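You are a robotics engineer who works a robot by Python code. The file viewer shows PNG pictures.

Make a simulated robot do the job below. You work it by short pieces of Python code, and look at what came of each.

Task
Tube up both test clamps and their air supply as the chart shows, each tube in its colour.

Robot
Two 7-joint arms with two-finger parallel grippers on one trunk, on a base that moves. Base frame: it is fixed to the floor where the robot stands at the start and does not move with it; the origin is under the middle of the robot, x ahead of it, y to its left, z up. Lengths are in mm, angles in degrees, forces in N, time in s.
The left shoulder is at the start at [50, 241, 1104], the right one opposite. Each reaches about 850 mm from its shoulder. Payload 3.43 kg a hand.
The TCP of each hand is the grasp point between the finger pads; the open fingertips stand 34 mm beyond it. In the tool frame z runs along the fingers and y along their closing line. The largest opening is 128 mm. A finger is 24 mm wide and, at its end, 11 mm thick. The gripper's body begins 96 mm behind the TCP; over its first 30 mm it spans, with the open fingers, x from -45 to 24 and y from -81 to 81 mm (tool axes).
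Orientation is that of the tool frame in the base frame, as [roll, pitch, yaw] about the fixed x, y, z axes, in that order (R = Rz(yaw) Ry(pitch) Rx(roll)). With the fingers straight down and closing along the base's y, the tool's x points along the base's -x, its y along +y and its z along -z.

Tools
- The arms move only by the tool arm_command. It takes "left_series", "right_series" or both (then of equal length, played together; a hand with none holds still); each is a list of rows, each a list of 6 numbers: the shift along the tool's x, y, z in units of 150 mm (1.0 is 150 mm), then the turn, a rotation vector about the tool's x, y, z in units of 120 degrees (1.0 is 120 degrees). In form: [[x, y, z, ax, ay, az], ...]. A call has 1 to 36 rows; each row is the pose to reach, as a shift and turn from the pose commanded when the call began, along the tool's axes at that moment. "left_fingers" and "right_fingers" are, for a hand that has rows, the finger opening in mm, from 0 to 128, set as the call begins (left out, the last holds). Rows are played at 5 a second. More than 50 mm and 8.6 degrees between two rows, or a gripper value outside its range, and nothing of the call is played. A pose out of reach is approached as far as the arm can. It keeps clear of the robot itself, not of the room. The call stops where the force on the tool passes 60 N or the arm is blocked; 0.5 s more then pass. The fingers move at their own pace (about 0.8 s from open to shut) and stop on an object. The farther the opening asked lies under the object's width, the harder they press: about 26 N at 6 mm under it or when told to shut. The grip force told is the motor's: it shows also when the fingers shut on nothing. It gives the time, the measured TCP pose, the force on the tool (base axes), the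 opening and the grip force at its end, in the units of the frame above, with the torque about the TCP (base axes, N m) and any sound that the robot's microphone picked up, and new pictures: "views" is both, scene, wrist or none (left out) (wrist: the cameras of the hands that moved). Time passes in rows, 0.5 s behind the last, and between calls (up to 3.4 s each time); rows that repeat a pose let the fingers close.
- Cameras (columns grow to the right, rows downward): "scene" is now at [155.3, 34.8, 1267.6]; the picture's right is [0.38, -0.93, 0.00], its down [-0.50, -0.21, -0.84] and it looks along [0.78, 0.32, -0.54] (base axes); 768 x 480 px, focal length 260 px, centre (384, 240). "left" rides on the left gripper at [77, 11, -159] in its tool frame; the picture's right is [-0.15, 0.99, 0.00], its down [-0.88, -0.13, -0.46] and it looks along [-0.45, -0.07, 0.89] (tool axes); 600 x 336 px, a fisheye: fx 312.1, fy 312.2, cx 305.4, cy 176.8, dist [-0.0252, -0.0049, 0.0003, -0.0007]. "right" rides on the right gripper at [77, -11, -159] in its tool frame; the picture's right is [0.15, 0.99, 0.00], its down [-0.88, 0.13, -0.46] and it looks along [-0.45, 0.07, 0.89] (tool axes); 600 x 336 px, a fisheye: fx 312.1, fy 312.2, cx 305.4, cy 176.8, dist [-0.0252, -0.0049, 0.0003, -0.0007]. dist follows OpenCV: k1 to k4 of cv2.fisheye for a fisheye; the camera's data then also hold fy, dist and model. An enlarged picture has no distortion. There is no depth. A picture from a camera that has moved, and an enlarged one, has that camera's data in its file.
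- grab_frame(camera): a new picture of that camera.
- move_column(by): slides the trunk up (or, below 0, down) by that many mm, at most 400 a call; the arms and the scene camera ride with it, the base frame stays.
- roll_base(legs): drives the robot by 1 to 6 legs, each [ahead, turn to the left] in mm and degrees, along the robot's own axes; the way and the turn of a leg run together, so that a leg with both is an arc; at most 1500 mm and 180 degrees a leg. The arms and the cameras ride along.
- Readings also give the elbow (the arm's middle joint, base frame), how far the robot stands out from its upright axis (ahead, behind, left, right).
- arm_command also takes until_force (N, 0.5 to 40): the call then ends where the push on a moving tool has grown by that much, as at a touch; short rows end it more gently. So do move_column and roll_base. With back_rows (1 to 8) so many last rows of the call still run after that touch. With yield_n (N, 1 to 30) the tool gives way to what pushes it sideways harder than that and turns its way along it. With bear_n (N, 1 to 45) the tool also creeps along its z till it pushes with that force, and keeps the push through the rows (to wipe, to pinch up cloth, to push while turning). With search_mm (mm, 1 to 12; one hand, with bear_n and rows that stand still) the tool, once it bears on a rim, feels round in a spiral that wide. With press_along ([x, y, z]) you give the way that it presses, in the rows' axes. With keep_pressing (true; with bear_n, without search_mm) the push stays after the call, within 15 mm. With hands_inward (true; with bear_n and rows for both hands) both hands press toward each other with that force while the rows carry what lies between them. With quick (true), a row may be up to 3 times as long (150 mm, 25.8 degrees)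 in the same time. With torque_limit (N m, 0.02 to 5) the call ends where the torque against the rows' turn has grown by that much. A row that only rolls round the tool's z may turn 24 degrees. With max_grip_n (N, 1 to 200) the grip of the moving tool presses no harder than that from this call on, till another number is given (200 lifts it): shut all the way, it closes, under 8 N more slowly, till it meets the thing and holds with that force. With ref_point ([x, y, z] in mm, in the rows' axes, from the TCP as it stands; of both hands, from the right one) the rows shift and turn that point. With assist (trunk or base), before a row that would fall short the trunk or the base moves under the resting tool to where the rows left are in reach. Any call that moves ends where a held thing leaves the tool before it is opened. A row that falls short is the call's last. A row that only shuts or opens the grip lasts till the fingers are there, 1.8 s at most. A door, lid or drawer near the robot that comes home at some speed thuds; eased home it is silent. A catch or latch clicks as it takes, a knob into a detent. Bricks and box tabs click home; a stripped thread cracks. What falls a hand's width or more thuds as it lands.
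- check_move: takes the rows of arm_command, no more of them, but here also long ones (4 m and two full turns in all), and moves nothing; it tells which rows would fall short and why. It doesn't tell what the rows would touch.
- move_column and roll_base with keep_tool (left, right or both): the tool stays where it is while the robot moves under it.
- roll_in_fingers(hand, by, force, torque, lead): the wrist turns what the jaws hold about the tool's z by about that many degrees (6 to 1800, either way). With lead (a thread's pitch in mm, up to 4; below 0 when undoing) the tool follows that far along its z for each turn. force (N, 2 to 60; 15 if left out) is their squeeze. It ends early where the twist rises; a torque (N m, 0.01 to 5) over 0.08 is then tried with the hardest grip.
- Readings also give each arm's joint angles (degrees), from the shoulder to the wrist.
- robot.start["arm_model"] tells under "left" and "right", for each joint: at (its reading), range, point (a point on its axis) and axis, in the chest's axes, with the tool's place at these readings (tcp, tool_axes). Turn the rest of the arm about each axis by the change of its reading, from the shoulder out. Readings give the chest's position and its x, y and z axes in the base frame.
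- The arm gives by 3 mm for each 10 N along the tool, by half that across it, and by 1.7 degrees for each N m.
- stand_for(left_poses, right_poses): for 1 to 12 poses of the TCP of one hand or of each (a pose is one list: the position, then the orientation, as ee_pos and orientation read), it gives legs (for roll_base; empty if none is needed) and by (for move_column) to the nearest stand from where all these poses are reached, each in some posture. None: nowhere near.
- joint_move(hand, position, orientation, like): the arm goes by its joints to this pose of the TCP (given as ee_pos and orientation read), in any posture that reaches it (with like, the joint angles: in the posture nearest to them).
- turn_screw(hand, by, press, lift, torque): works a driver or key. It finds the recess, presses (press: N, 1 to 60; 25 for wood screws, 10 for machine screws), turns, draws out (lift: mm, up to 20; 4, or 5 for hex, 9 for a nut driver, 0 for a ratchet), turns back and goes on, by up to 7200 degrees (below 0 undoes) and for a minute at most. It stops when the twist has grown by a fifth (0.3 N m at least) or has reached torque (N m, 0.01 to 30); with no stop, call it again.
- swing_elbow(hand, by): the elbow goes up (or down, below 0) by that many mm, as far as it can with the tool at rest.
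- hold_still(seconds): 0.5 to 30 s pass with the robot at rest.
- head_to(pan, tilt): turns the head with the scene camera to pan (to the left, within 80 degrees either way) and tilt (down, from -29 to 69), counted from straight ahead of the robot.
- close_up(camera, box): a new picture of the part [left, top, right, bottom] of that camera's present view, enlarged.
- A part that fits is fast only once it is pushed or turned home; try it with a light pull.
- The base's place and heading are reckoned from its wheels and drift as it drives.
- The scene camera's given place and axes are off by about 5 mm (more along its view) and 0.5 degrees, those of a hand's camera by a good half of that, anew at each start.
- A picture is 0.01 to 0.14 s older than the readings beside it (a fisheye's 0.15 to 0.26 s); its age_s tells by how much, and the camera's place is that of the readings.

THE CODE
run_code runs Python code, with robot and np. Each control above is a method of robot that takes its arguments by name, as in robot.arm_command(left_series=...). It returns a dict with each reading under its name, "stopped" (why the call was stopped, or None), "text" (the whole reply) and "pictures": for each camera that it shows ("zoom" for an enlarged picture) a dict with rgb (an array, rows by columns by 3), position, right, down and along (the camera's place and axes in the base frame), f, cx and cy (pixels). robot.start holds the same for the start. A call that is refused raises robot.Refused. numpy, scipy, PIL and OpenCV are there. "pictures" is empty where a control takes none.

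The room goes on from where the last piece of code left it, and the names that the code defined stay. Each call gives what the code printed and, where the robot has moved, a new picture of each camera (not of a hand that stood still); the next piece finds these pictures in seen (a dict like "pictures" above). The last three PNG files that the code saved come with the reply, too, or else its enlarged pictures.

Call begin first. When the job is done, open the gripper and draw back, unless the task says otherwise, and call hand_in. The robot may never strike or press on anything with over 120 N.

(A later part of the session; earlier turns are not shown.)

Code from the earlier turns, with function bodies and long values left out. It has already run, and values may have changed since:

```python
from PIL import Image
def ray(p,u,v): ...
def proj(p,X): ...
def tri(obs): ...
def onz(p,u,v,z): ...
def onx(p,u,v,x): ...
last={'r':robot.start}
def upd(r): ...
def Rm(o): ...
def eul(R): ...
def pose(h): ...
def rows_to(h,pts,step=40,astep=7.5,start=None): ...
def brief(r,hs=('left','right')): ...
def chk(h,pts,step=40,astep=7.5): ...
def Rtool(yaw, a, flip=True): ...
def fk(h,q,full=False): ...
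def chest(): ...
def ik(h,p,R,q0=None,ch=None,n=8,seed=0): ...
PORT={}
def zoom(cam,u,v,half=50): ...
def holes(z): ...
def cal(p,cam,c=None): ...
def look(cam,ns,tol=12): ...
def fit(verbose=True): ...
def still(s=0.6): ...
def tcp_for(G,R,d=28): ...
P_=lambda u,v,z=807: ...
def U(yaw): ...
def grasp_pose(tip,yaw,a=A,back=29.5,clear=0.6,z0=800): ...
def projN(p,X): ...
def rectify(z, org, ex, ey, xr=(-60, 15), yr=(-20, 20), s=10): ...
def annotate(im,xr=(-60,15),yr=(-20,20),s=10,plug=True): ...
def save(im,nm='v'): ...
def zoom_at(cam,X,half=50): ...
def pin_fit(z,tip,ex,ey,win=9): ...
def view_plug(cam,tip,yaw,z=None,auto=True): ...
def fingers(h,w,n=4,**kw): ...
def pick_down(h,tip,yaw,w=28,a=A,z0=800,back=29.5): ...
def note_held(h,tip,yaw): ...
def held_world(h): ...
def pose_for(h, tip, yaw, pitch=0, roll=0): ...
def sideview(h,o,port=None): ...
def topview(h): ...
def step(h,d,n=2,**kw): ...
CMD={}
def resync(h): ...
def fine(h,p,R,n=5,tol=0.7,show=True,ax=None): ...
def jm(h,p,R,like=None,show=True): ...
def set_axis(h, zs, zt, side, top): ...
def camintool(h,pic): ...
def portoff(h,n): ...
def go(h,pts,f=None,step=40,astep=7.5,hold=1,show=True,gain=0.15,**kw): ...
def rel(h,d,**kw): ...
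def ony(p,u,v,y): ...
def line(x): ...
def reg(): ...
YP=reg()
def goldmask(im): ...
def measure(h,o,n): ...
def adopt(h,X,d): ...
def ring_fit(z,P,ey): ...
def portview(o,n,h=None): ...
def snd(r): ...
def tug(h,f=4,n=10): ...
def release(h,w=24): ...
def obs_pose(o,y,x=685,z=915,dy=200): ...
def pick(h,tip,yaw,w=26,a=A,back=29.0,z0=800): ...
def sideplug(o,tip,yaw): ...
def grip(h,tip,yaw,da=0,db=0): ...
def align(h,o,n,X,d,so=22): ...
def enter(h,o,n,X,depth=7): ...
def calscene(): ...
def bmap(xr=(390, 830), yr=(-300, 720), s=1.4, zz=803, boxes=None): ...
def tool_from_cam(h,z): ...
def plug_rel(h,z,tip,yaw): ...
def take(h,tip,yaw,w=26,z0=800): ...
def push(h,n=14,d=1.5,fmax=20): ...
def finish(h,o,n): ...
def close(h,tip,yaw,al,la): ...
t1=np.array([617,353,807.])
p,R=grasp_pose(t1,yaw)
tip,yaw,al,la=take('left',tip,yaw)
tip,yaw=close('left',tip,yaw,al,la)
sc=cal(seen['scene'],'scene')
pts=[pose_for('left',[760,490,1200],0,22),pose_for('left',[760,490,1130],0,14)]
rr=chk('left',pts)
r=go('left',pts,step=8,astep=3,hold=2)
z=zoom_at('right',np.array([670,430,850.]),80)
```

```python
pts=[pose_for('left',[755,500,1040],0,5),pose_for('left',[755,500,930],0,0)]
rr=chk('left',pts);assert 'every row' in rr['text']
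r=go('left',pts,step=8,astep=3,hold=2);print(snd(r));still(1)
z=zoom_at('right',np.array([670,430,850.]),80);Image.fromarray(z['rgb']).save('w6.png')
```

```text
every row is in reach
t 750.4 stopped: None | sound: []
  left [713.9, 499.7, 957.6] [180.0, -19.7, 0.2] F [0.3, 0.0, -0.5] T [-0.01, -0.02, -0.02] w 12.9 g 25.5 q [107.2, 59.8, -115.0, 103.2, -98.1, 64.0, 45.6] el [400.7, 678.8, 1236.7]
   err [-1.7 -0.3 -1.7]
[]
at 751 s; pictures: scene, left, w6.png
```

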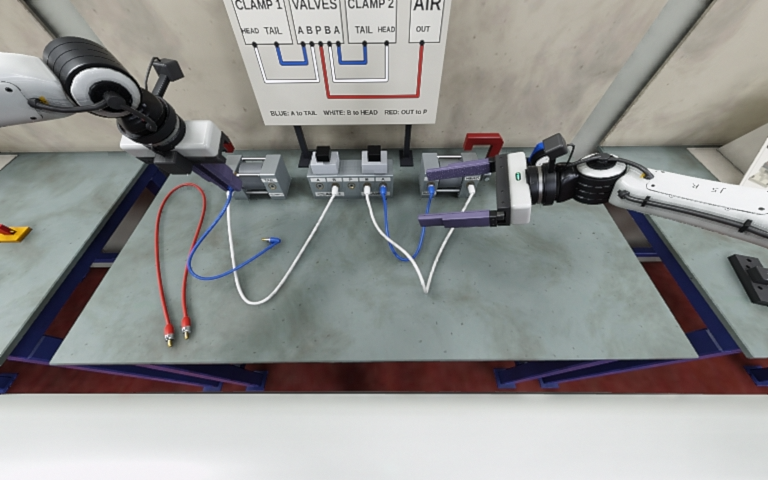

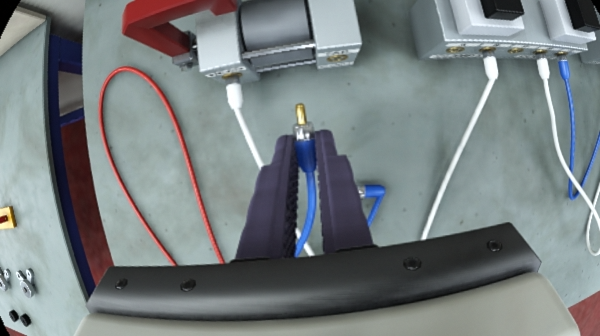

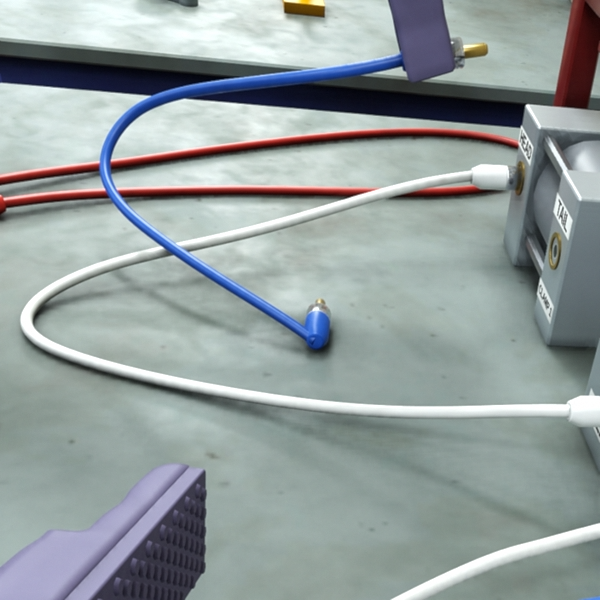

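```python
pts=[pose_for('left',[765,480,880],0,0),pose_for('left',PORT['T1']-26*U(YP),YP,0)]
r=go('left',pts,step=6,astep=3,hold=3,gain=.4);print(snd(r))
go('right',[([680,150,955],Rtool(80,66))],hold=3)
X,d=measure('left','right','T1')
```

```text
t 755.5 stopped: None | sound: []
  left [737.5, 461.7, 879.2] [-179.9, -19.7, 0.5] F [-1.0, 1.4, -0.9] T [-0.05, -0.03, -0.04] w 12.9 g 26.1 q [96.1, 49.9, -115.9, 95.9, -105.0, 55.7, 53.3] el [445.6, 643.5, 1210.0]
   err [ 1.2 -1.5 -0.1]
[]
t 756.8 stopped: None | sound: []
  right [681.8, 152.6, 951.8] [179.8, -65.8, 80.3] F [0.4, 1.0, 0.3] T [0.02, -0.01, -0.01] w 110.1 g 0.1 q [77.3, 45.8, -100.3, 95.8, -29.2, 26.2, -82.4] el [453.9, -274.0, 1145.1]
   err [ 1.8  2.6 -3.2]
left ring [ 1.3 -0.1  5.4 19.6] pin a,b,ang,w [-22.7  -0.7   0.6   6. ]
right ring [ 2.2 -2.3  7.9 22.3] pin a,b,ang,w [-23.8   6.1   6.1   4.6]
tip off (along,left,up) [-23.4  -1.1   6.8] pitch 6.0 yaw 0.3
at 757 s; pictures: scene, right, left, v78.png
```

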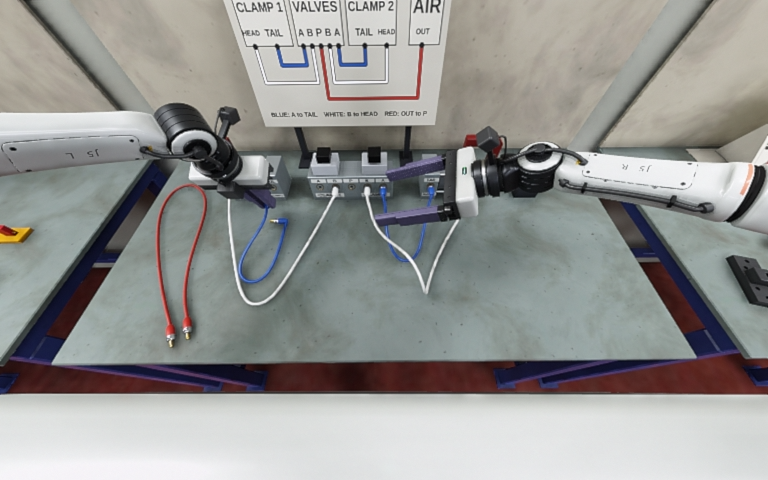

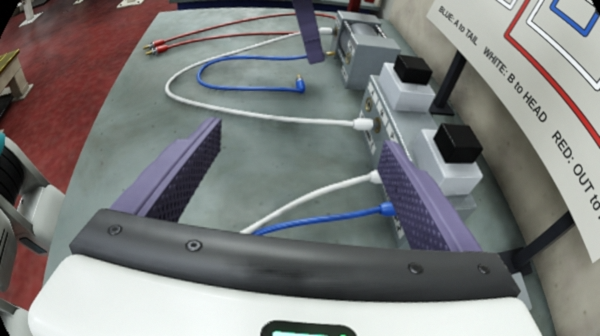

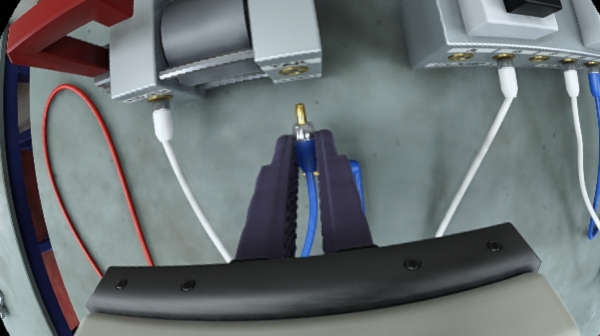

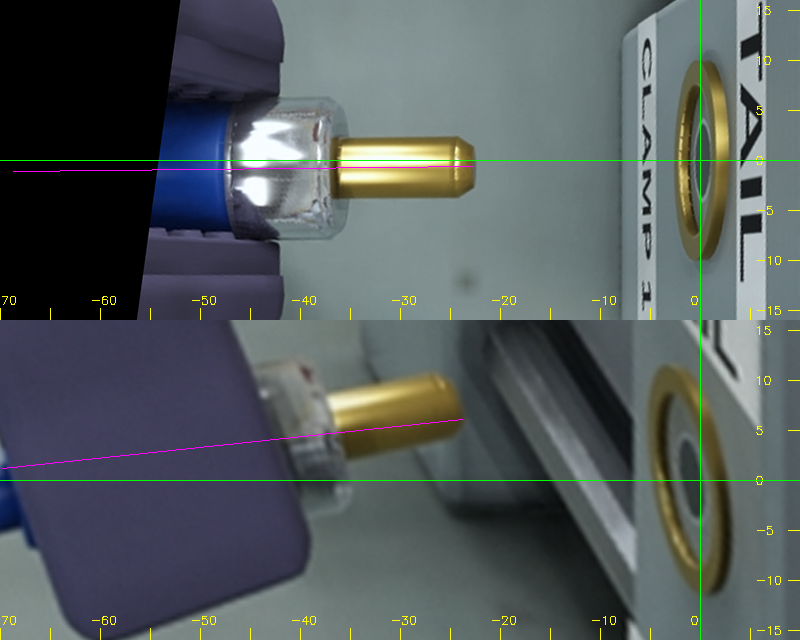

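```python
_pf=pin_fit
def pin_fit(z,tip,ex,ey,win=9):
    f=_pf(z,tip,ex,ey,win)
    if f is not None and abs(f[1])>2.5:
        g=_pf(z,tip+f[1]*ey,ex,ey,win)
        if g is not None:f=(g[0],g[1]+f[1],g[2],g[3])
    return f
X,d=measure('left','right','T1')
X,d=align('left','right','T1',X,d,so=26)
```

```text
left ring [ 1.3 -0.1  5.4 19.7] pin a,b,ang,w [-22.7  -0.7   0.1   5.9]
right ring [ 2.2 -2.3  7.9 22.3] pin a,b,ang,w [-23.8   7.8  11.3   6.9]
tip off (along,left,up) [-23.6  -1.2   8.6] pitch 11.6 yaw -0.5
held [31.9  0.6 33.5] [99.   0.  14.3]
lean [180.   -8.2   0.6]
left ring [ 1.5  0.2  1.9 19.6] pin a,b,ang,w [-26.9   0.4  -0.6   5.8]
right ring [ 2.1 -2.2  8.  22.4] pin a,b,ang,w [-28.    0.1   0.9   6.5]
tip off (along,left,up) [-26.9   0.4  -0.1] pitch 1.3 yaw -0.7
at 759 s; pictures: scene, left, v79.png, v80.png
```

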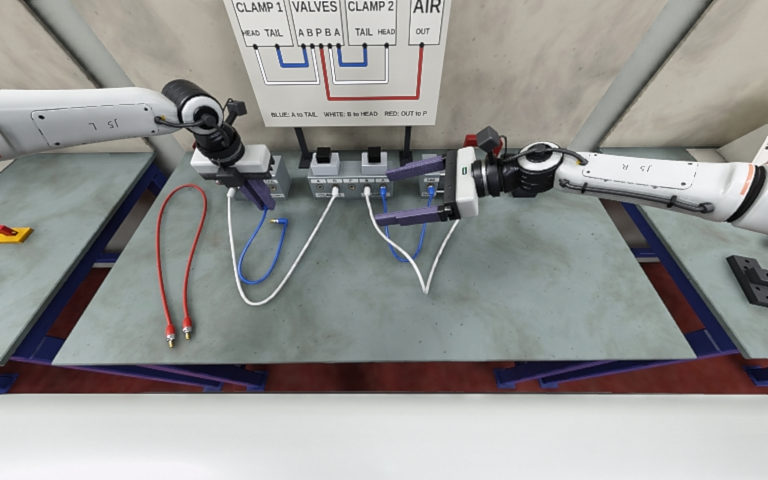

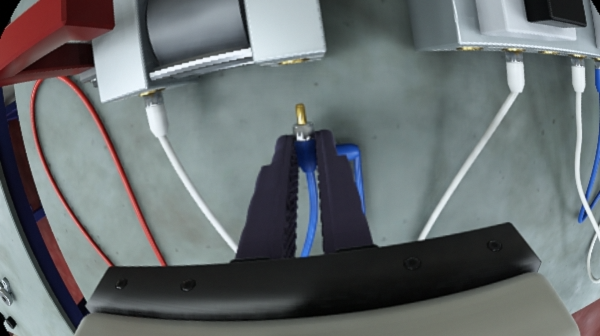

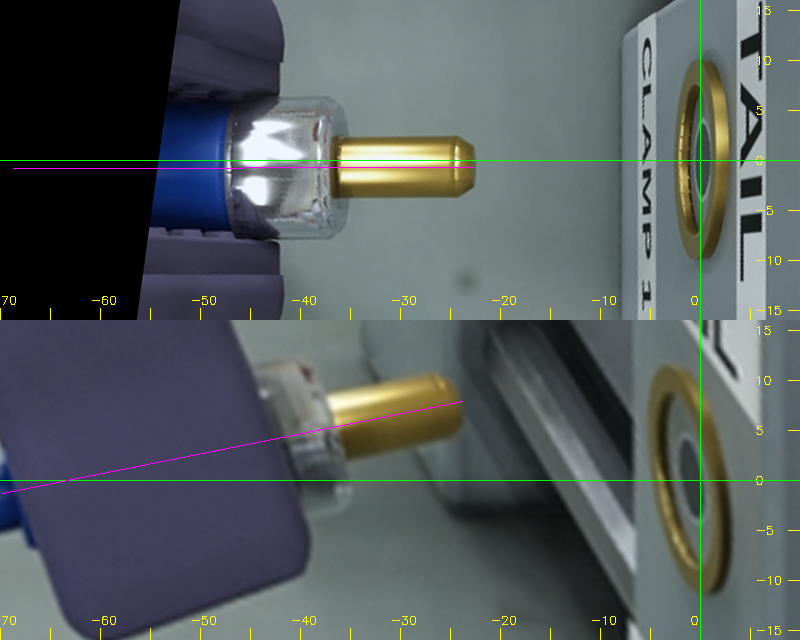

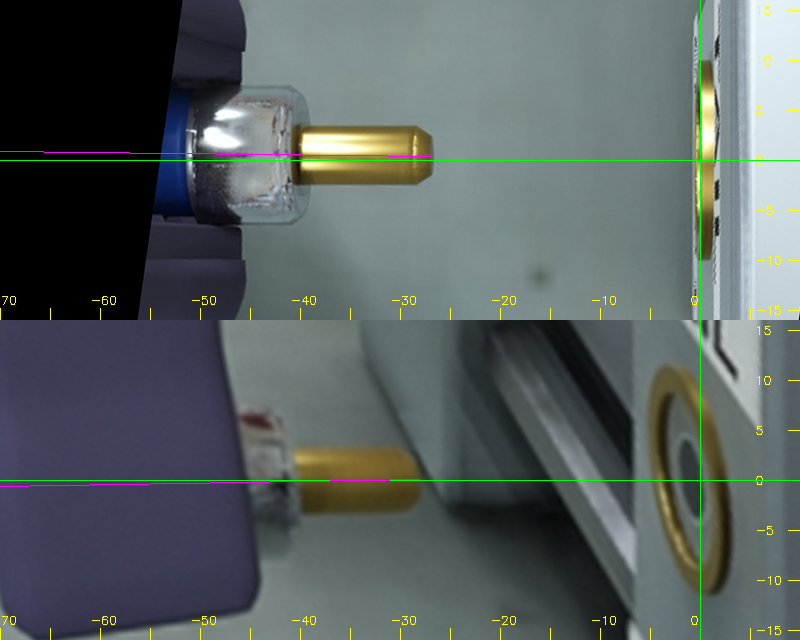

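```python
enter('left','right','T1',X)
F=np.array(last['r']['left_ft_force'])
if not last['r']['stopped'] and -F[0]<7: finish('left','right','T1')
```

```text
t 762.8 stopped: None | sound: []
  left [771.1, 463.3, 878.1] [179.9, -8.2, 0.5] F [-4.0, 0.7, 0.0] T [-0.01, 0.04, -0.01] w 12.9 g 26.2 q [92.5, 39.1, -111.5, 72.9, -86.7, 64.9, 34.5] el [485.6, 599.4, 1205.2]
   err [-2.2 -0.5 -0.6]
[]
0 [773.1 463.5 878.7] [-4.3 -0.1  1.7] 12.9 []
1 [773.7 462.8 878.2] [-6.3 -0.3  1.4] 12.9 []
2 [775.1 463.9 878.2] [-8.  -0.1  2.3] 12.9 []
3 [775.6 463.9 878.2] [-9.6 -0.9  1.2] 12.9 []
4 [775.9 463.2 879.9] [-10.7   0.2   2.1] 12.9 []
5 [776.8 462.4 878.2] [-12.3   0.2   2.9] 12.9 []
6 [778.9 463.4 878.7] [-9.5 -0.2  2. ] 12.9 ['heard: snap']
7 [780.5 463.4 878.7] [-9.2  0.4  2.5] 12.9 []
8 [780.6 463.4 878.7] [-11.3  -0.1   3.4] 12.9 []
9 [780.7 463.5 878.9] [-15.4  -0.4   4.4] 12.9 []
10 [780.8 463.5 878.9] [-17.9  -0.7   5.7] 12.9 []
11 [781.  463.5 878.9] [-21.   -0.9   6.3] 12.9 []
tug 4 [780.7 463.5 878.7] [-13.3, -1.2, 5.5] []
tug 4 [780.5 463.6 878.5] [-3.5, -1.4, -0.4] []
tug 2.1 [780.2 463.6 878.2] [-2.2, -0.9, 0.3] []
tug 1.7 [780.2 463.7 878.2] [1.1, -4.3, -2.7] []
tug 0.8 [780.1 462.6 877.5] [4.6, -2.6, -3.3] []
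moved in tug -0.8999999999999773
reseat [-8.2, -2.3, 1.2] []
[-4.6, -0.8, 2.4]
t 783.8 stopped: None | sound: []
  left [780.3, 462.5, 877.7] [179.8, -7.9, 0.5] F [-0.3, 0.0, 0.0] T [-0.01, -0.01, 0.0] w 21.8 g 0.0 q [91.8, 37.7, -110.5, 69.7, -86.0, 65.4, 32.6] el [491.4, 590.4, 1200.3]
[]
t 786.3 stopped: None | sound: []
  left [732.7, 464.6, 958.4] [179.8, -8.1, 0.5] F [-0.1, 0.4, 0.9] T [0.02, -0.03, 0.01] w 21.8 g 0.1 q [101.9, 47.3, -109.0, 87.7, -86.6, 73.8, 40.1] el [453.6, 631.8, 1239.6]
   err [2.6 1.  0.2]
[]
at 786 s; pictures: scene, left, v81.png, v82.png
```

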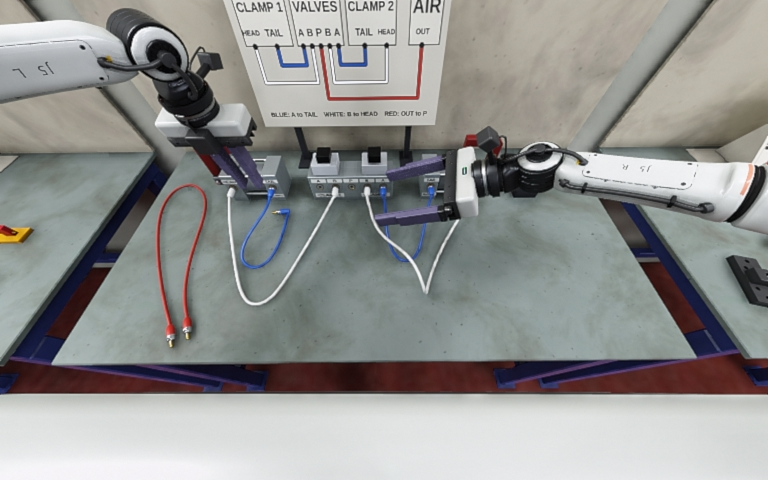

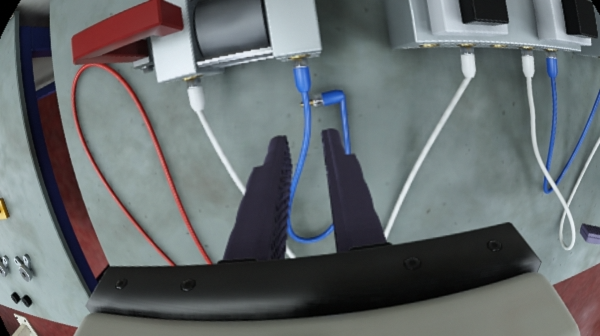

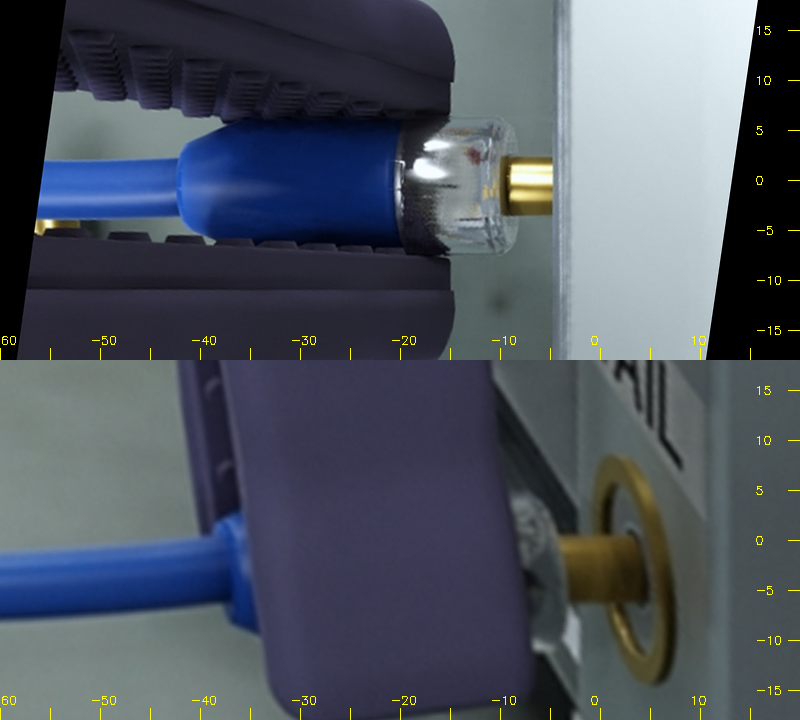

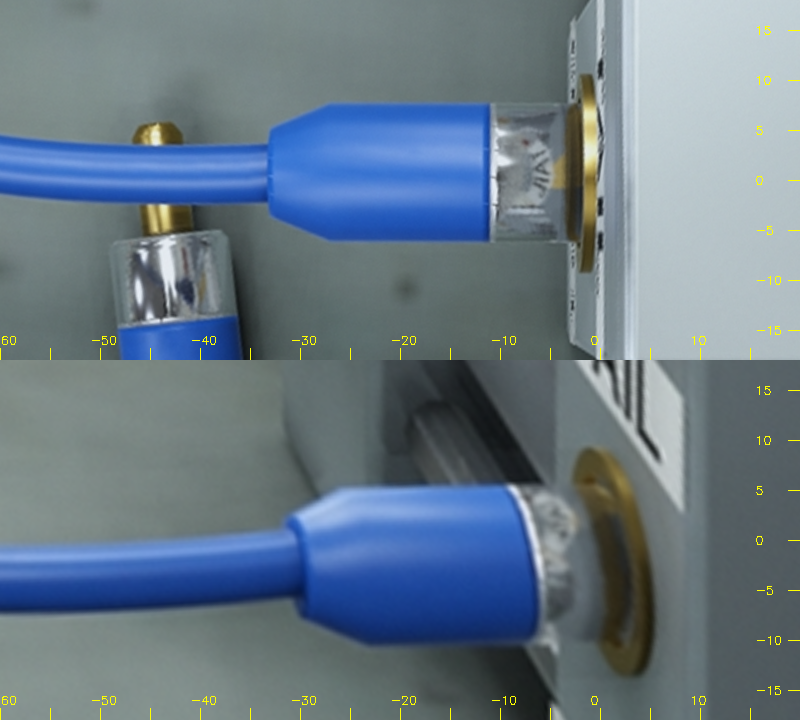

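```python
pc=cal(seen['left'],'left');s1=onz(pc,344,105,805);s2=onz(pc,349,150,803);print(onz(pc,342,96,807),s1,s2)
go('right',[([685,60,950],Rtool(72,65))],hold=2)
dd=s1-s2;yw=np.degrees(np.arctan2(dd[1],dd[0]));G=onz(pc,348,142,803);print(G,yw)
p,R=grasp_pose(G,yw,a=3,back=0,clear=0)
pts=[(p+[0,0,110],R),(p+[0,0,60],R)]
chk('left',pts);go('left',pts,f=16,hold=3,gain=.5)
z=zoom_at('left',G+10*U(yw),70);save(annotate(rectify(z,G,U(yw),U(yw+90),(-40,80),(-30,60),s=7)[0],(-40,80),(-30,60),s=7,plug=False))
```

```text
[757.3 428.5 807. ] [747.5 427.4 805. ] [698.3 427.  803. ]
t 787.6 stopped: None | sound: []
  right [685.2, 61.5, 950.4] [179.5, -64.9, 72.5] F [-0.6, 0.0, 0.4] T [-0.02, 0.01, 0.03] w 110.1 g 0.0 q [75.3, 59.4, -98.3, 100.2, -29.6, 27.3, -83.2] el [399.7, -321.6, 1151.3]
   err [0.2 1.5 0.4]
[707.2 427.2 803. ] 0.42118125857309
every row is in reach
t 789.0 stopped: None | sound: []
  left [705.8, 425.2, 892.4] [180.0, -3.1, 0.7] F [0.2, 0.8, 1.0] T [-0.03, 0.01, 0.02] w 15.8 g 0.0 q [96.8, 42.1, -112.6, 88.5, -86.6, 70.1, 45.9] el [474.6, 610.9, 1217.0]
   err [ 0.3 -2.  -2.2]
at 789 s; pictures: scene, right, left, v83.png
```

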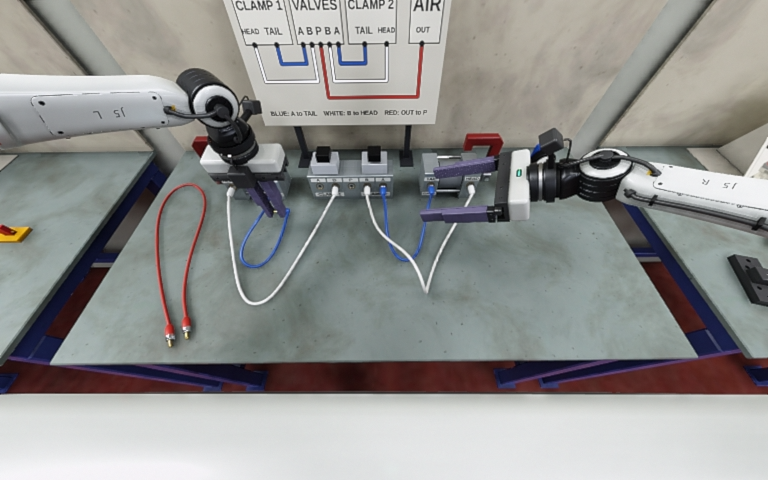

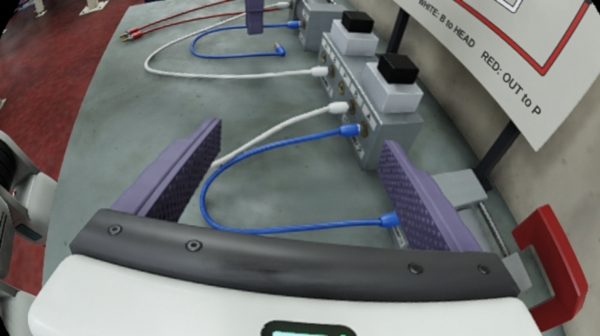

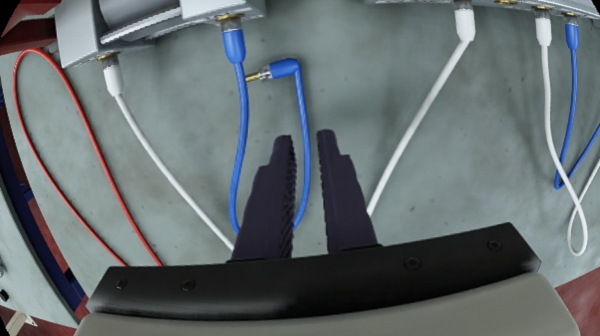

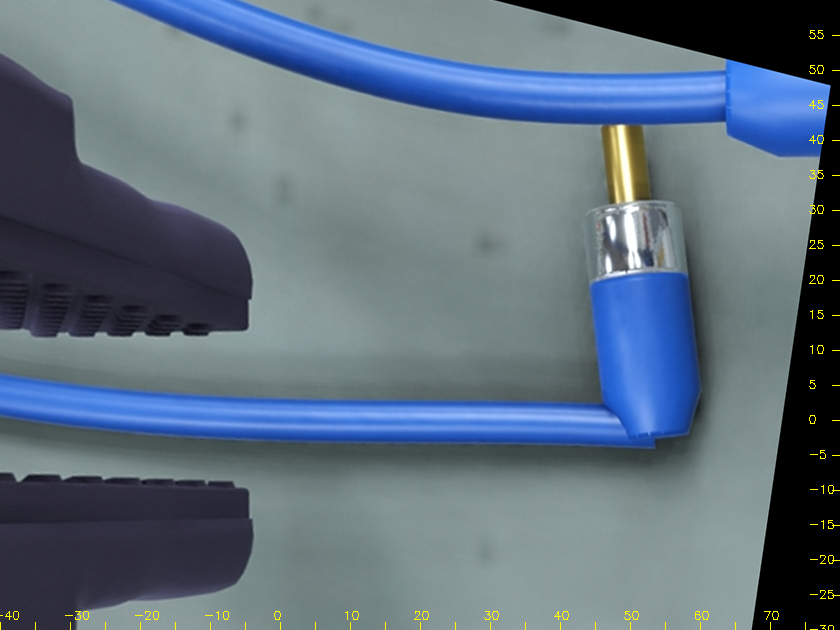

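```python
G2=G+3*U(yw)
pick('left',G2,yw,w=16,a=3,back=0)
rel('left',[0,0,0.4],show=False)
fingers('left',0,7,max_grip_n=12)
assert last['r']['left_gripper_width']>3
c=CMD['left'][0].copy();R2=Rtool(-14,3)
pts=[(c+[-12,-24,5],None),(c+[-12,-28,68],Rtool(-8,3)),(np.r_[712,398,c[2]+68],R2)]
chk('left',pts);go('left',pts,step=7,astep=3,hold=4)
pts=[(np.r_[712,398,c[2]+42],R2),(np.r_[692,401,c[2]+35],R2),(np.r_[672,405,c[2]+15],R2),(np.r_[660,408,c[2]+2],R2)]
go('left',pts,step=6,astep=3,hold=2,until_force=5)
fingers('left',16)
go('left',[(CMD['left'][0]+[0,0,70],None)],step=15,max_grip_n=200,hold=2)
```

```text
t 793.9 stopped: stopped in row 8 (left hand): the force on the tool changed by as much as was asked; the commanded pose now lies on the row's line, as far along as the tool got | sound: []
  left [708.0, 427.5, 835.0] [-180.0, -3.1, 0.0] F [-0.3, -0.3, 0.7] T [0.05, 0.0, -0.02] w 15.8 g 0.1 q [90.0, 40.1, -113.7, 84.1, -89.8, 64.2, 44.6] el [481.8, 604.2, 1186.3]
   err [-0.5  0.3  4.4]
touch dz [-0.5  0.3  0.4]
t 796.7 stopped: None | sound: []
  left [708.2, 427.5, 835.2] [-180.0, -3.2, 0.2] F [1.1, -0.2, 0.5] T [-0.03, -0.02, 0.0] w 5.4 g 13.2 q [90.1, 40.1, -113.7, 84.1, -89.8, 64.2, 44.7] el [481.8, 604.2, 1186.3]
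every row is in reach
t 801.0 stopped: None | sound: []
  left [713.1, 399.3, 903.1] [179.9, -2.9, -13.9] F [-0.9, 0.1, -0.7] T [0.0, 0.01, 0.03] w 5.4 g 13.0 q [95.8, 38.7, -109.3, 86.1, -85.9, 72.3, 32.5] el [486.2, 598.5, 1216.9]
   err [ 1.1  1.3 -0.3]
t 805.4 stopped: None | sound: []
  left [659.3, 407.8, 837.5] [179.9, -2.9, -13.9] F [-0.6, 0.4, -0.6] T [0.02, 0.0, -0.01] w 5.4 g 13.3 q [92.8, 43.9, -115.8, 97.6, -93.3, 63.8, 40.5] el [467.7, 618.0, 1192.3]
   err [-0.7 -0.2  0.1]
t 806.8 stopped: None | sound: []
  left [659.9, 408.4, 838.0] [180.0, -3.0, -13.9] F [0.4, -0.4, 0.4] T [-0.01, 0.0, -0.04] w 16.5 g 0.0 q [92.8, 44.0, -115.8, 97.6, -93.2, 63.9, 40.5] el [469.1, 620.4, 1196.6]
t 808.3 stopped: None | sound: []
  left [661.2, 409.1, 907.6] [179.9, -3.0, -14.0] F [0.8, 0.0, 0.1] T [-0.04, -0.01, -0.02] w 16.4 g 0.1 q [99.8, 46.6, -111.8, 101.0, -88.0, 72.0, 39.3] el [462.0, 628.4, 1220.3]
   err [1.3 1.1 0.2]
at 808 s; pictures: scene, left
```

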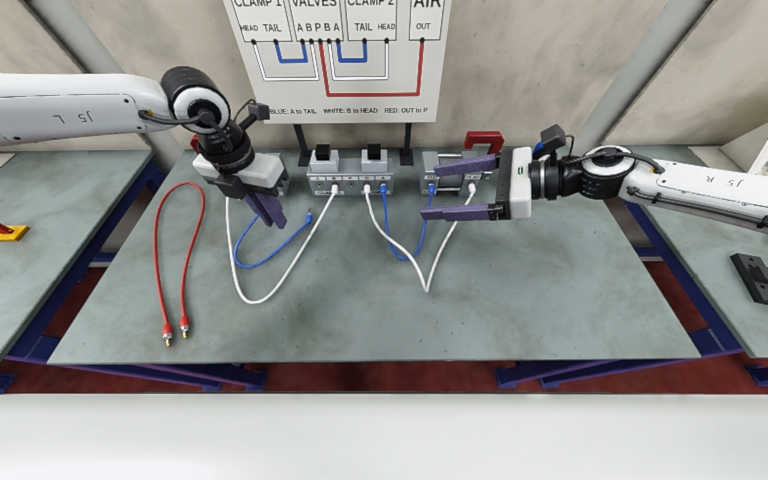

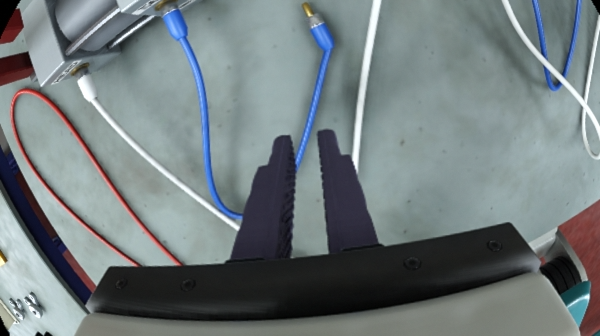

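```python
pc=cal(seen['left'],'left');t1=onz(pc,305,3,807);t2=onz(pc,330,48,807);dd=t1-t2;yaw=np.degrees(np.arctan2(dd[1],dd[0]));print(t1,yaw,np.linalg.norm(dd))
p,R=grasp_pose(t1,yaw)
pts=[(p+[0,0,75],R),(p+[0,0,55],R)]
chk('left',pts);go('left',pts,f=22,hold=3,gain=.5)
tip,yaw,z=view_plug('left',t1,yaw)
```

```text
[760.5 371.  807. ] 5.636188032897833 43.99006320318259
every row is in reach
t 810.0 stopped: None | sound: []
  left [717.2, 366.0, 891.1] [-179.7, -19.9, 5.5] F [0.5, 0.5, -0.3] T [-0.01, 0.0, 0.0] w 22.4 g 0.0 q [97.5, 38.5, -114.1, 101.6, -108.6, 63.5, 75.4] el [485.0, 596.0, 1217.5]
   err [-2.4 -1.  -0.6]
tip [760.9 371.9 807. ] yaw 5.7
at 810 s; pictures: scene, left, v84.png
```

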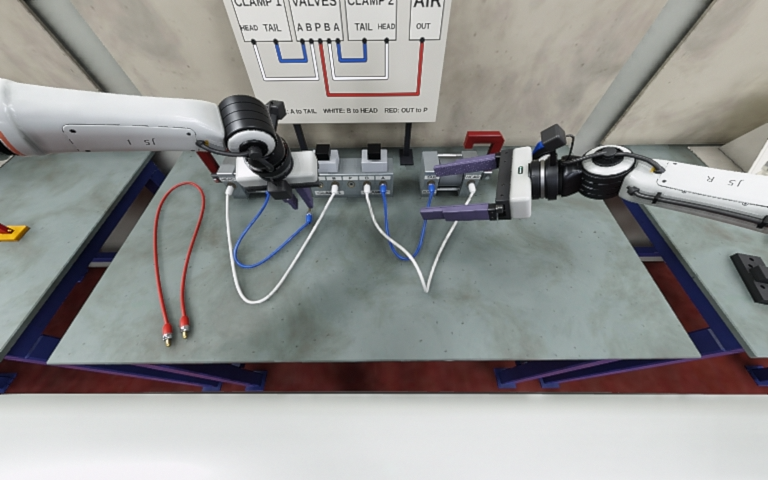

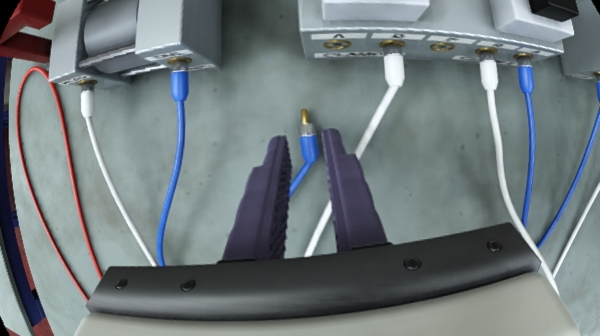

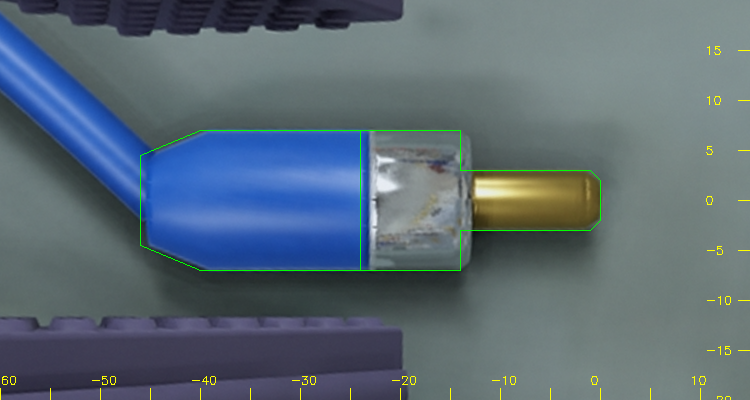

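```python
tip,yaw,al,la=take('left',tip,yaw,w=21)
assert abs(la)<5 and abs(al-29)<5 and pose('left')[0][2]<838.5
tip,yaw=close('left',tip,yaw,al,la)
pts=[(CMD['left'][0]+[0,3,25],None),pose_for('left',[780,365,852],YP,0),pose_for('left',PORT['A1']-19*U(YP),YP,0)]
chk('left',pts);r=go('left',pts,step=6,astep=3,hold=3,gain=.4);print(snd(r))
go('right',[([680,110,985],Rtool(74,62))],hold=3)
X,d=measure('left','right','A1')
```

```text
t 814.6 stopped: stopped in row 6 (left hand): the force on the tool changed by as much as was asked; the commanded pose now lies on the row's line, as far along as the tool got | sound: []
  left [721.8, 368.2, 835.7] [179.9, -20.2, 5.7] F [0.6, 0.5, 0.2] T [0.02, -0.02, 0.02] w 21.3 g 0.2 q [89.9, 36.5, -115.8, 96.9, -115.3, 58.0, 77.8] el [493.6, 587.7, 1188.4]
   err [1.3 0.4 3.6]
touch dz [ 1.3  0.4 -0.4]
tip [760.4 371.9 807. ] yaw 6.0
rel 27.0 -0.1 0.2
t 816.9 stopped: None | sound: []
  left [719.4, 365.4, 836.8] [179.9, -20.2, 5.8] F [0.8, 1.1, -0.5] T [0.0, 0.0, 0.0] w 12.6 g 26.3 q [90.0, 36.3, -115.7, 97.1, -115.4, 58.3, 78.2] el [493.6, 587.7, 1188.4]
tip [760.3 370.5 807. ] yaw 5.7
rel [28.   1.  -0.2]
every row is in reach
t 820.4 stopped: None | sound: []
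  left [747.4, 343.1, 879.0] [179.9, -20.1, 1.1] F [0.0, 0.4, 0.1] T [0.02, 0.01, 0.01] w 12.6 g 26.0 q [93.0, 33.3, -111.9, 92.8, -108.2, 60.8, 68.5] el [504.1, 574.7, 1204.5]
   err [ 2.8 -0.2 -0.3]
[]
t 821.7 stopped: None | sound: []
  right [679.4, 109.3, 984.0] [179.7, -62.3, 74.3] F [-0.5, -0.4, 0.2] T [0.01, -0.02, -0.01] w 110.1 g 0.0 q [88.0, 53.7, -106.5, 104.5, -37.3, 23.0, -67.4] el [432.8, -303.3, 1186.4]
   err [-0.6 -0.7 -1. ]
left ring [ 1.6 -0.1  4.8 19.7] pin a,b,ang,w [-16.2   0.8   0.2   5.7]
right ring [ 1.1 -0.9 10.6 25.6] pin a,b,ang,w [-17.6   0.4  -0.4   7.3]
tip off (along,left,up) [-16.1   0.8  -0.3] pitch -0.6 yaw 0.3
at 822 s; pictures: scene, right, left, v85.png, v86.png, v87.png
```

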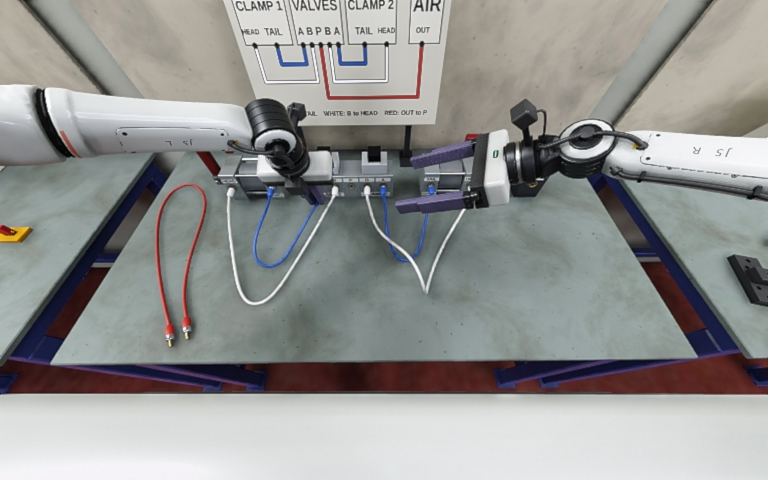

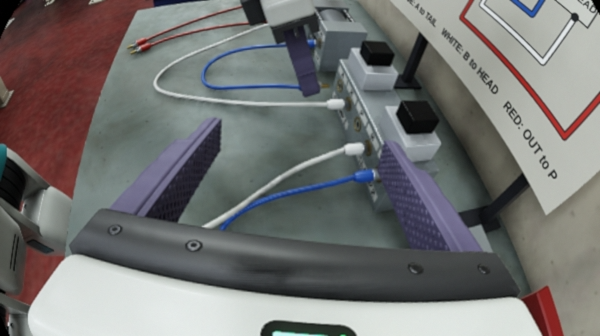

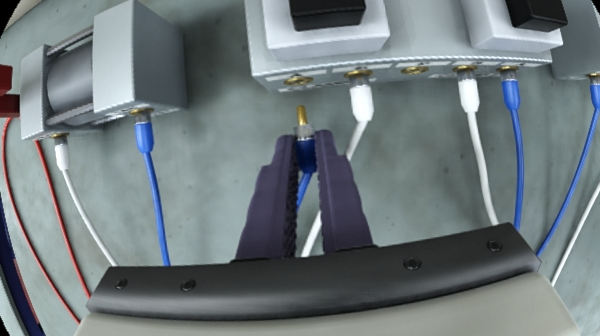

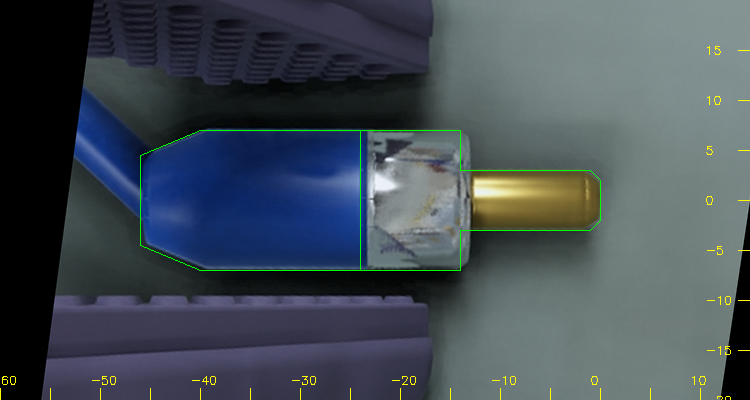

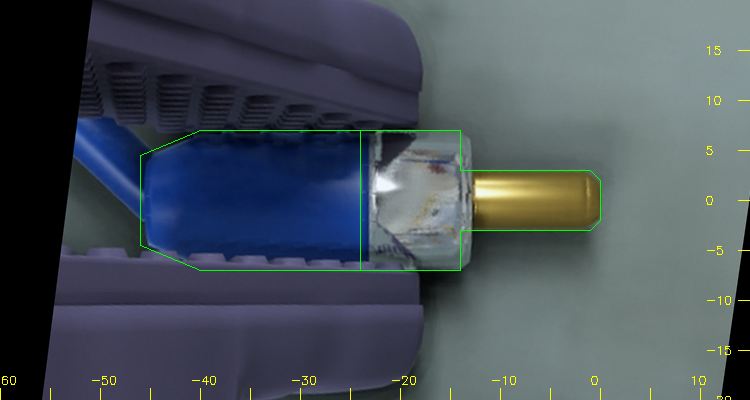

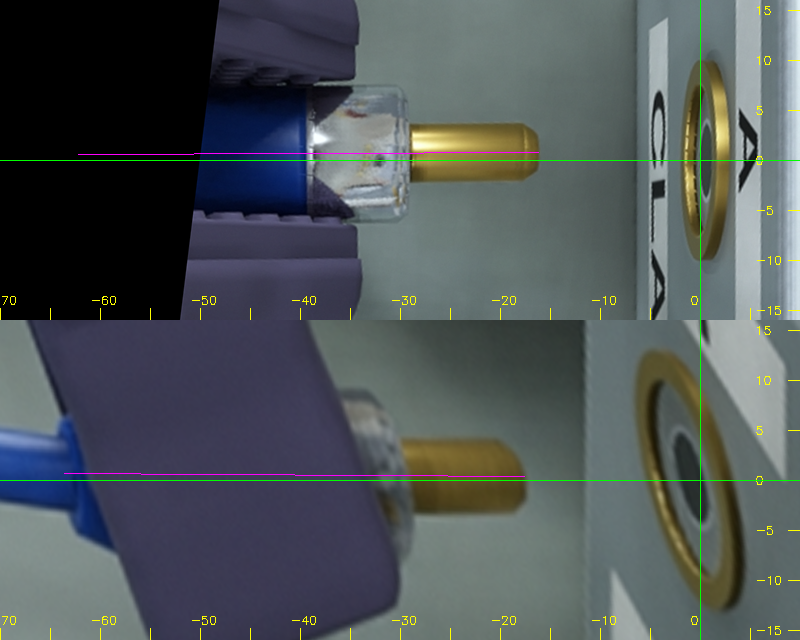

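```python
enter('left','right','A1',X)
F=np.array(last['r']['left_ft_force'])
if not last['r']['stopped'] and -F[0]<7: finish('left','right','A1')
```

```text
t 825.2 stopped: None | sound: []
  left [766.5, 342.4, 879.8] [179.9, -19.9, 1.2] F [-2.3, 0.9, 0.4] T [-0.01, 0.07, -0.01] w 12.6 g 26.3 q [92.2, 31.1, -110.9, 87.0, -105.8, 60.4, 64.3] el [510.1, 563.3, 1200.6]
   err [-2.3 -0.3  0.3]
[]
0 [767.  342.4 879.9] [-3.6  0.1  1.1] 12.6 []
1 [767.3 342.6 880.6] [-4.7  0.8  1. ] 12.6 []
2 [769.5 341.5 880.9] [-5.   0.5  2.1] 12.6 []
3 [771.1 342.1 881.8] [-7.8  1.1  2.6] 12.6 []
4 [771.2 342.1 881.8] [-8.3  1.2  2.4] 12.6 []
5 [771.6 342.1 881.8] [-8.7  1.2  1.5] 12.6 []
6 [771.4 341.7 880.4] [-11.9   1.    2. ] 12.6 []
7 [776.3 342.2 880.4] [-9.7  2.3  2.4] 12.6 ['heard: snap']
8 [776.3 342.6 880.5] [-11.3   1.5   3.1] 12.6 []
9 [776.4 342.6 880.6] [-13.    1.5   2.5] 12.6 []
10 [776.5 342.7 880.7] [-13.9   0.    2.2] 12.6 []
11 [776.6 342.7 880.7] [-19.4   0.2   5.2] 12.6 []
12 [776.8 342.5 879.3] [-22.8   1.2   6.2] 12.6 []
tug 4 [776.6 342.6 879. ] [-13.0, -0.3, 0.9] []
tug 4 [776.3 342.5 878.8] [-5.0, 0.0, 0.9] []
tug 2.5 [777.  342.3 880.3] [-3.4, 0.4, -2.3] []
tug 2.1 [776.9 342.4 880.2] [2.8, -0.5, -2.9] []
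tug 0.8 [776.8 342.4 880.1] [4.3, -0.2, -3.6] []
moved in tug 0.0
reseat [-8.8, 0.3, 1.7] []
[0.1, -0.6, -2.4]
t 847.0 stopped: None | sound: []
  left [776.5, 342.4, 880.8] [180.0, -19.7, 0.8] F [-0.2, -0.5, 0.2] T [-0.02, -0.02, -0.03] w 21.8 g 0.1 q [91.8, 30.0, -110.8, 84.1, -104.7, 59.7, 61.9] el [510.5, 557.5, 1201.8]
[]
t 849.4 stopped: None | sound: []
  left [728.1, 340.4, 958.8] [179.9, -19.8, 0.8] F [0.8, 0.2, 0.1] T [0.01, 0.0, 0.01] w 21.8 g 0.0 q [102.0, 36.7, -109.1, 100.4, -101.4, 68.2, 67.8] el [488.8, 587.9, 1248.2]
   err [-0.5 -2.  -1.4]
[]
at 849 s; pictures: scene, left, v88.png, v89.png
```

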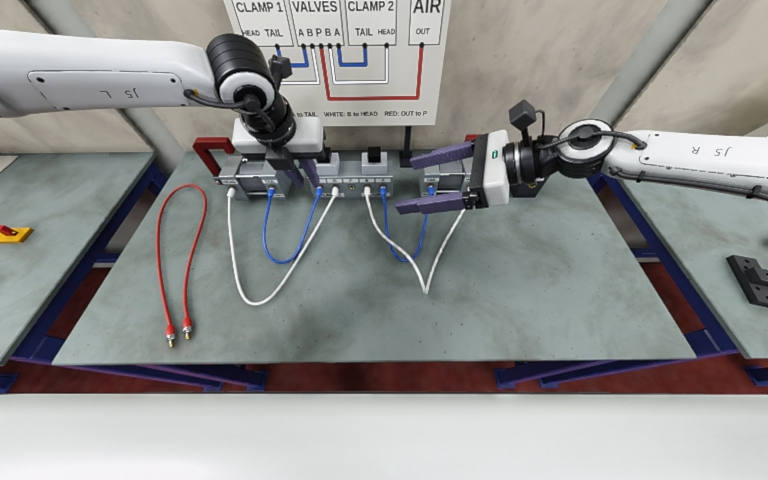

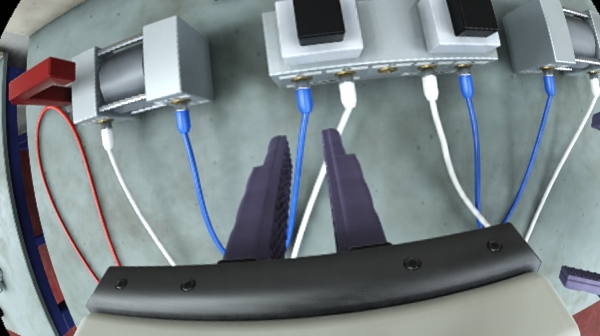

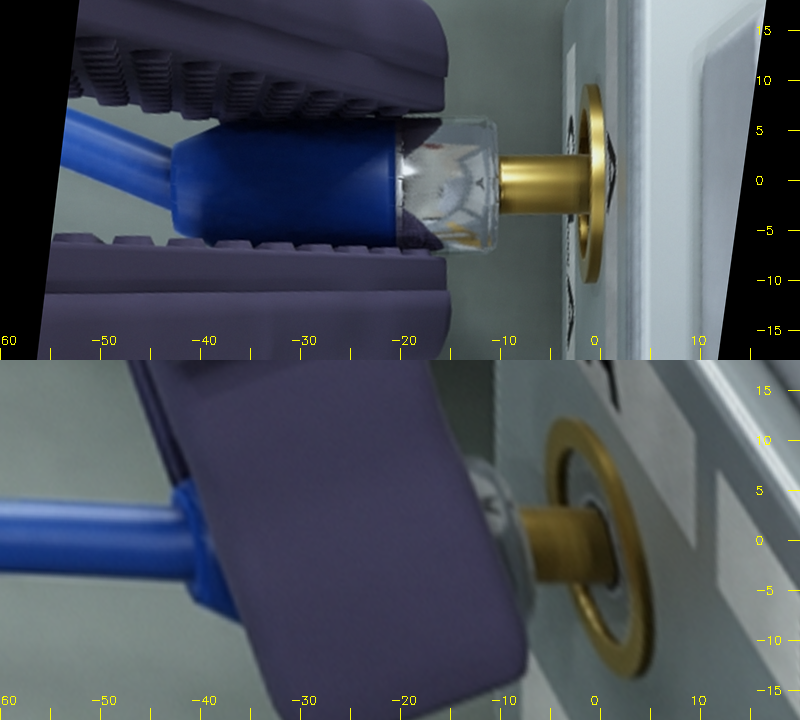

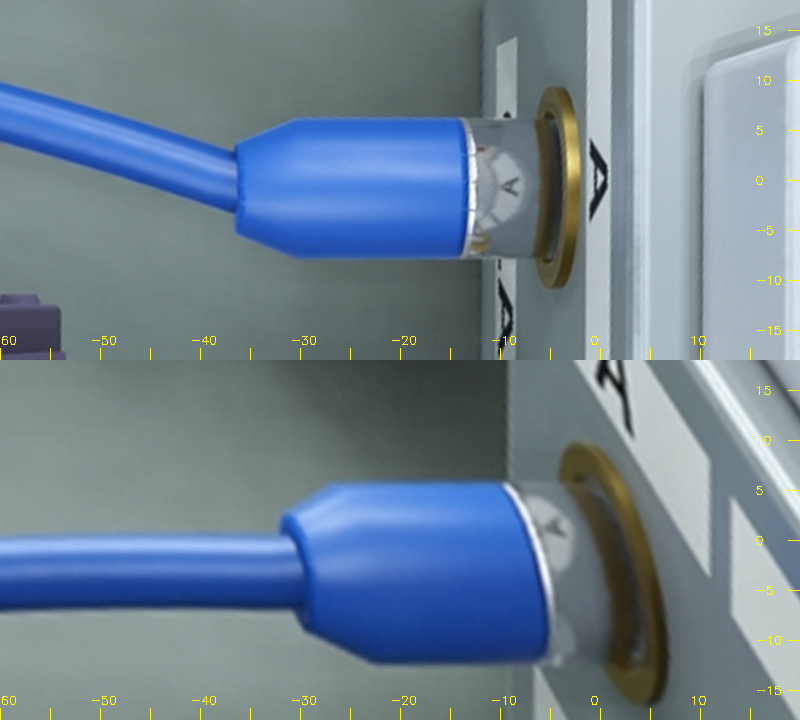

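```python
go('right',[([620,-150,1000],Rtool(72,62))],hold=1)
pts=[([680,560,1010],Rtool(10,20)),([720,700,980],Rtool(10,22))]
rr=chk('left',pts);assert 'every row' in rr['text']
go('left',pts,f=90,hold=3)
pc=cal(robot.grab_frame(camera='left')['pictures']['left'],'left')
bmap(xr=(390,960),yr=(200,830),s=1.5,boxes=([20,110,420,360],))
```

```text
t 851.3 stopped: None | sound: []
  right [617.4, -150.1, 1005.3] [179.9, -61.7, 72.3] F [-0.3, -0.1, 0.0] T [0.03, 0.02, -0.04] w 110.1 g 0.1 q [79.9, 87.5, -94.4, 96.1, -26.6, 59.9, -90.9] el [260.3, -374.4, 1193.0]
   err [-2.6 -0.1  5.3]
every row is in reach
t 853.9 stopped: None | sound: []
  left [718.2, 699.8, 979.3] [-179.8, -21.7, 10.0] F [-0.1, 0.1, 0.1] T [0.0, -0.01, -0.03] w 90.1 g 0.1 q [103.5, 74.5, -107.8, 84.0, -93.7, 65.2, 20.9] el [334.8, 709.3, 1220.9]
   err [-1.8 -0.2 -0.7]
at 854 s; pictures: scene, right, left, m90.png
```

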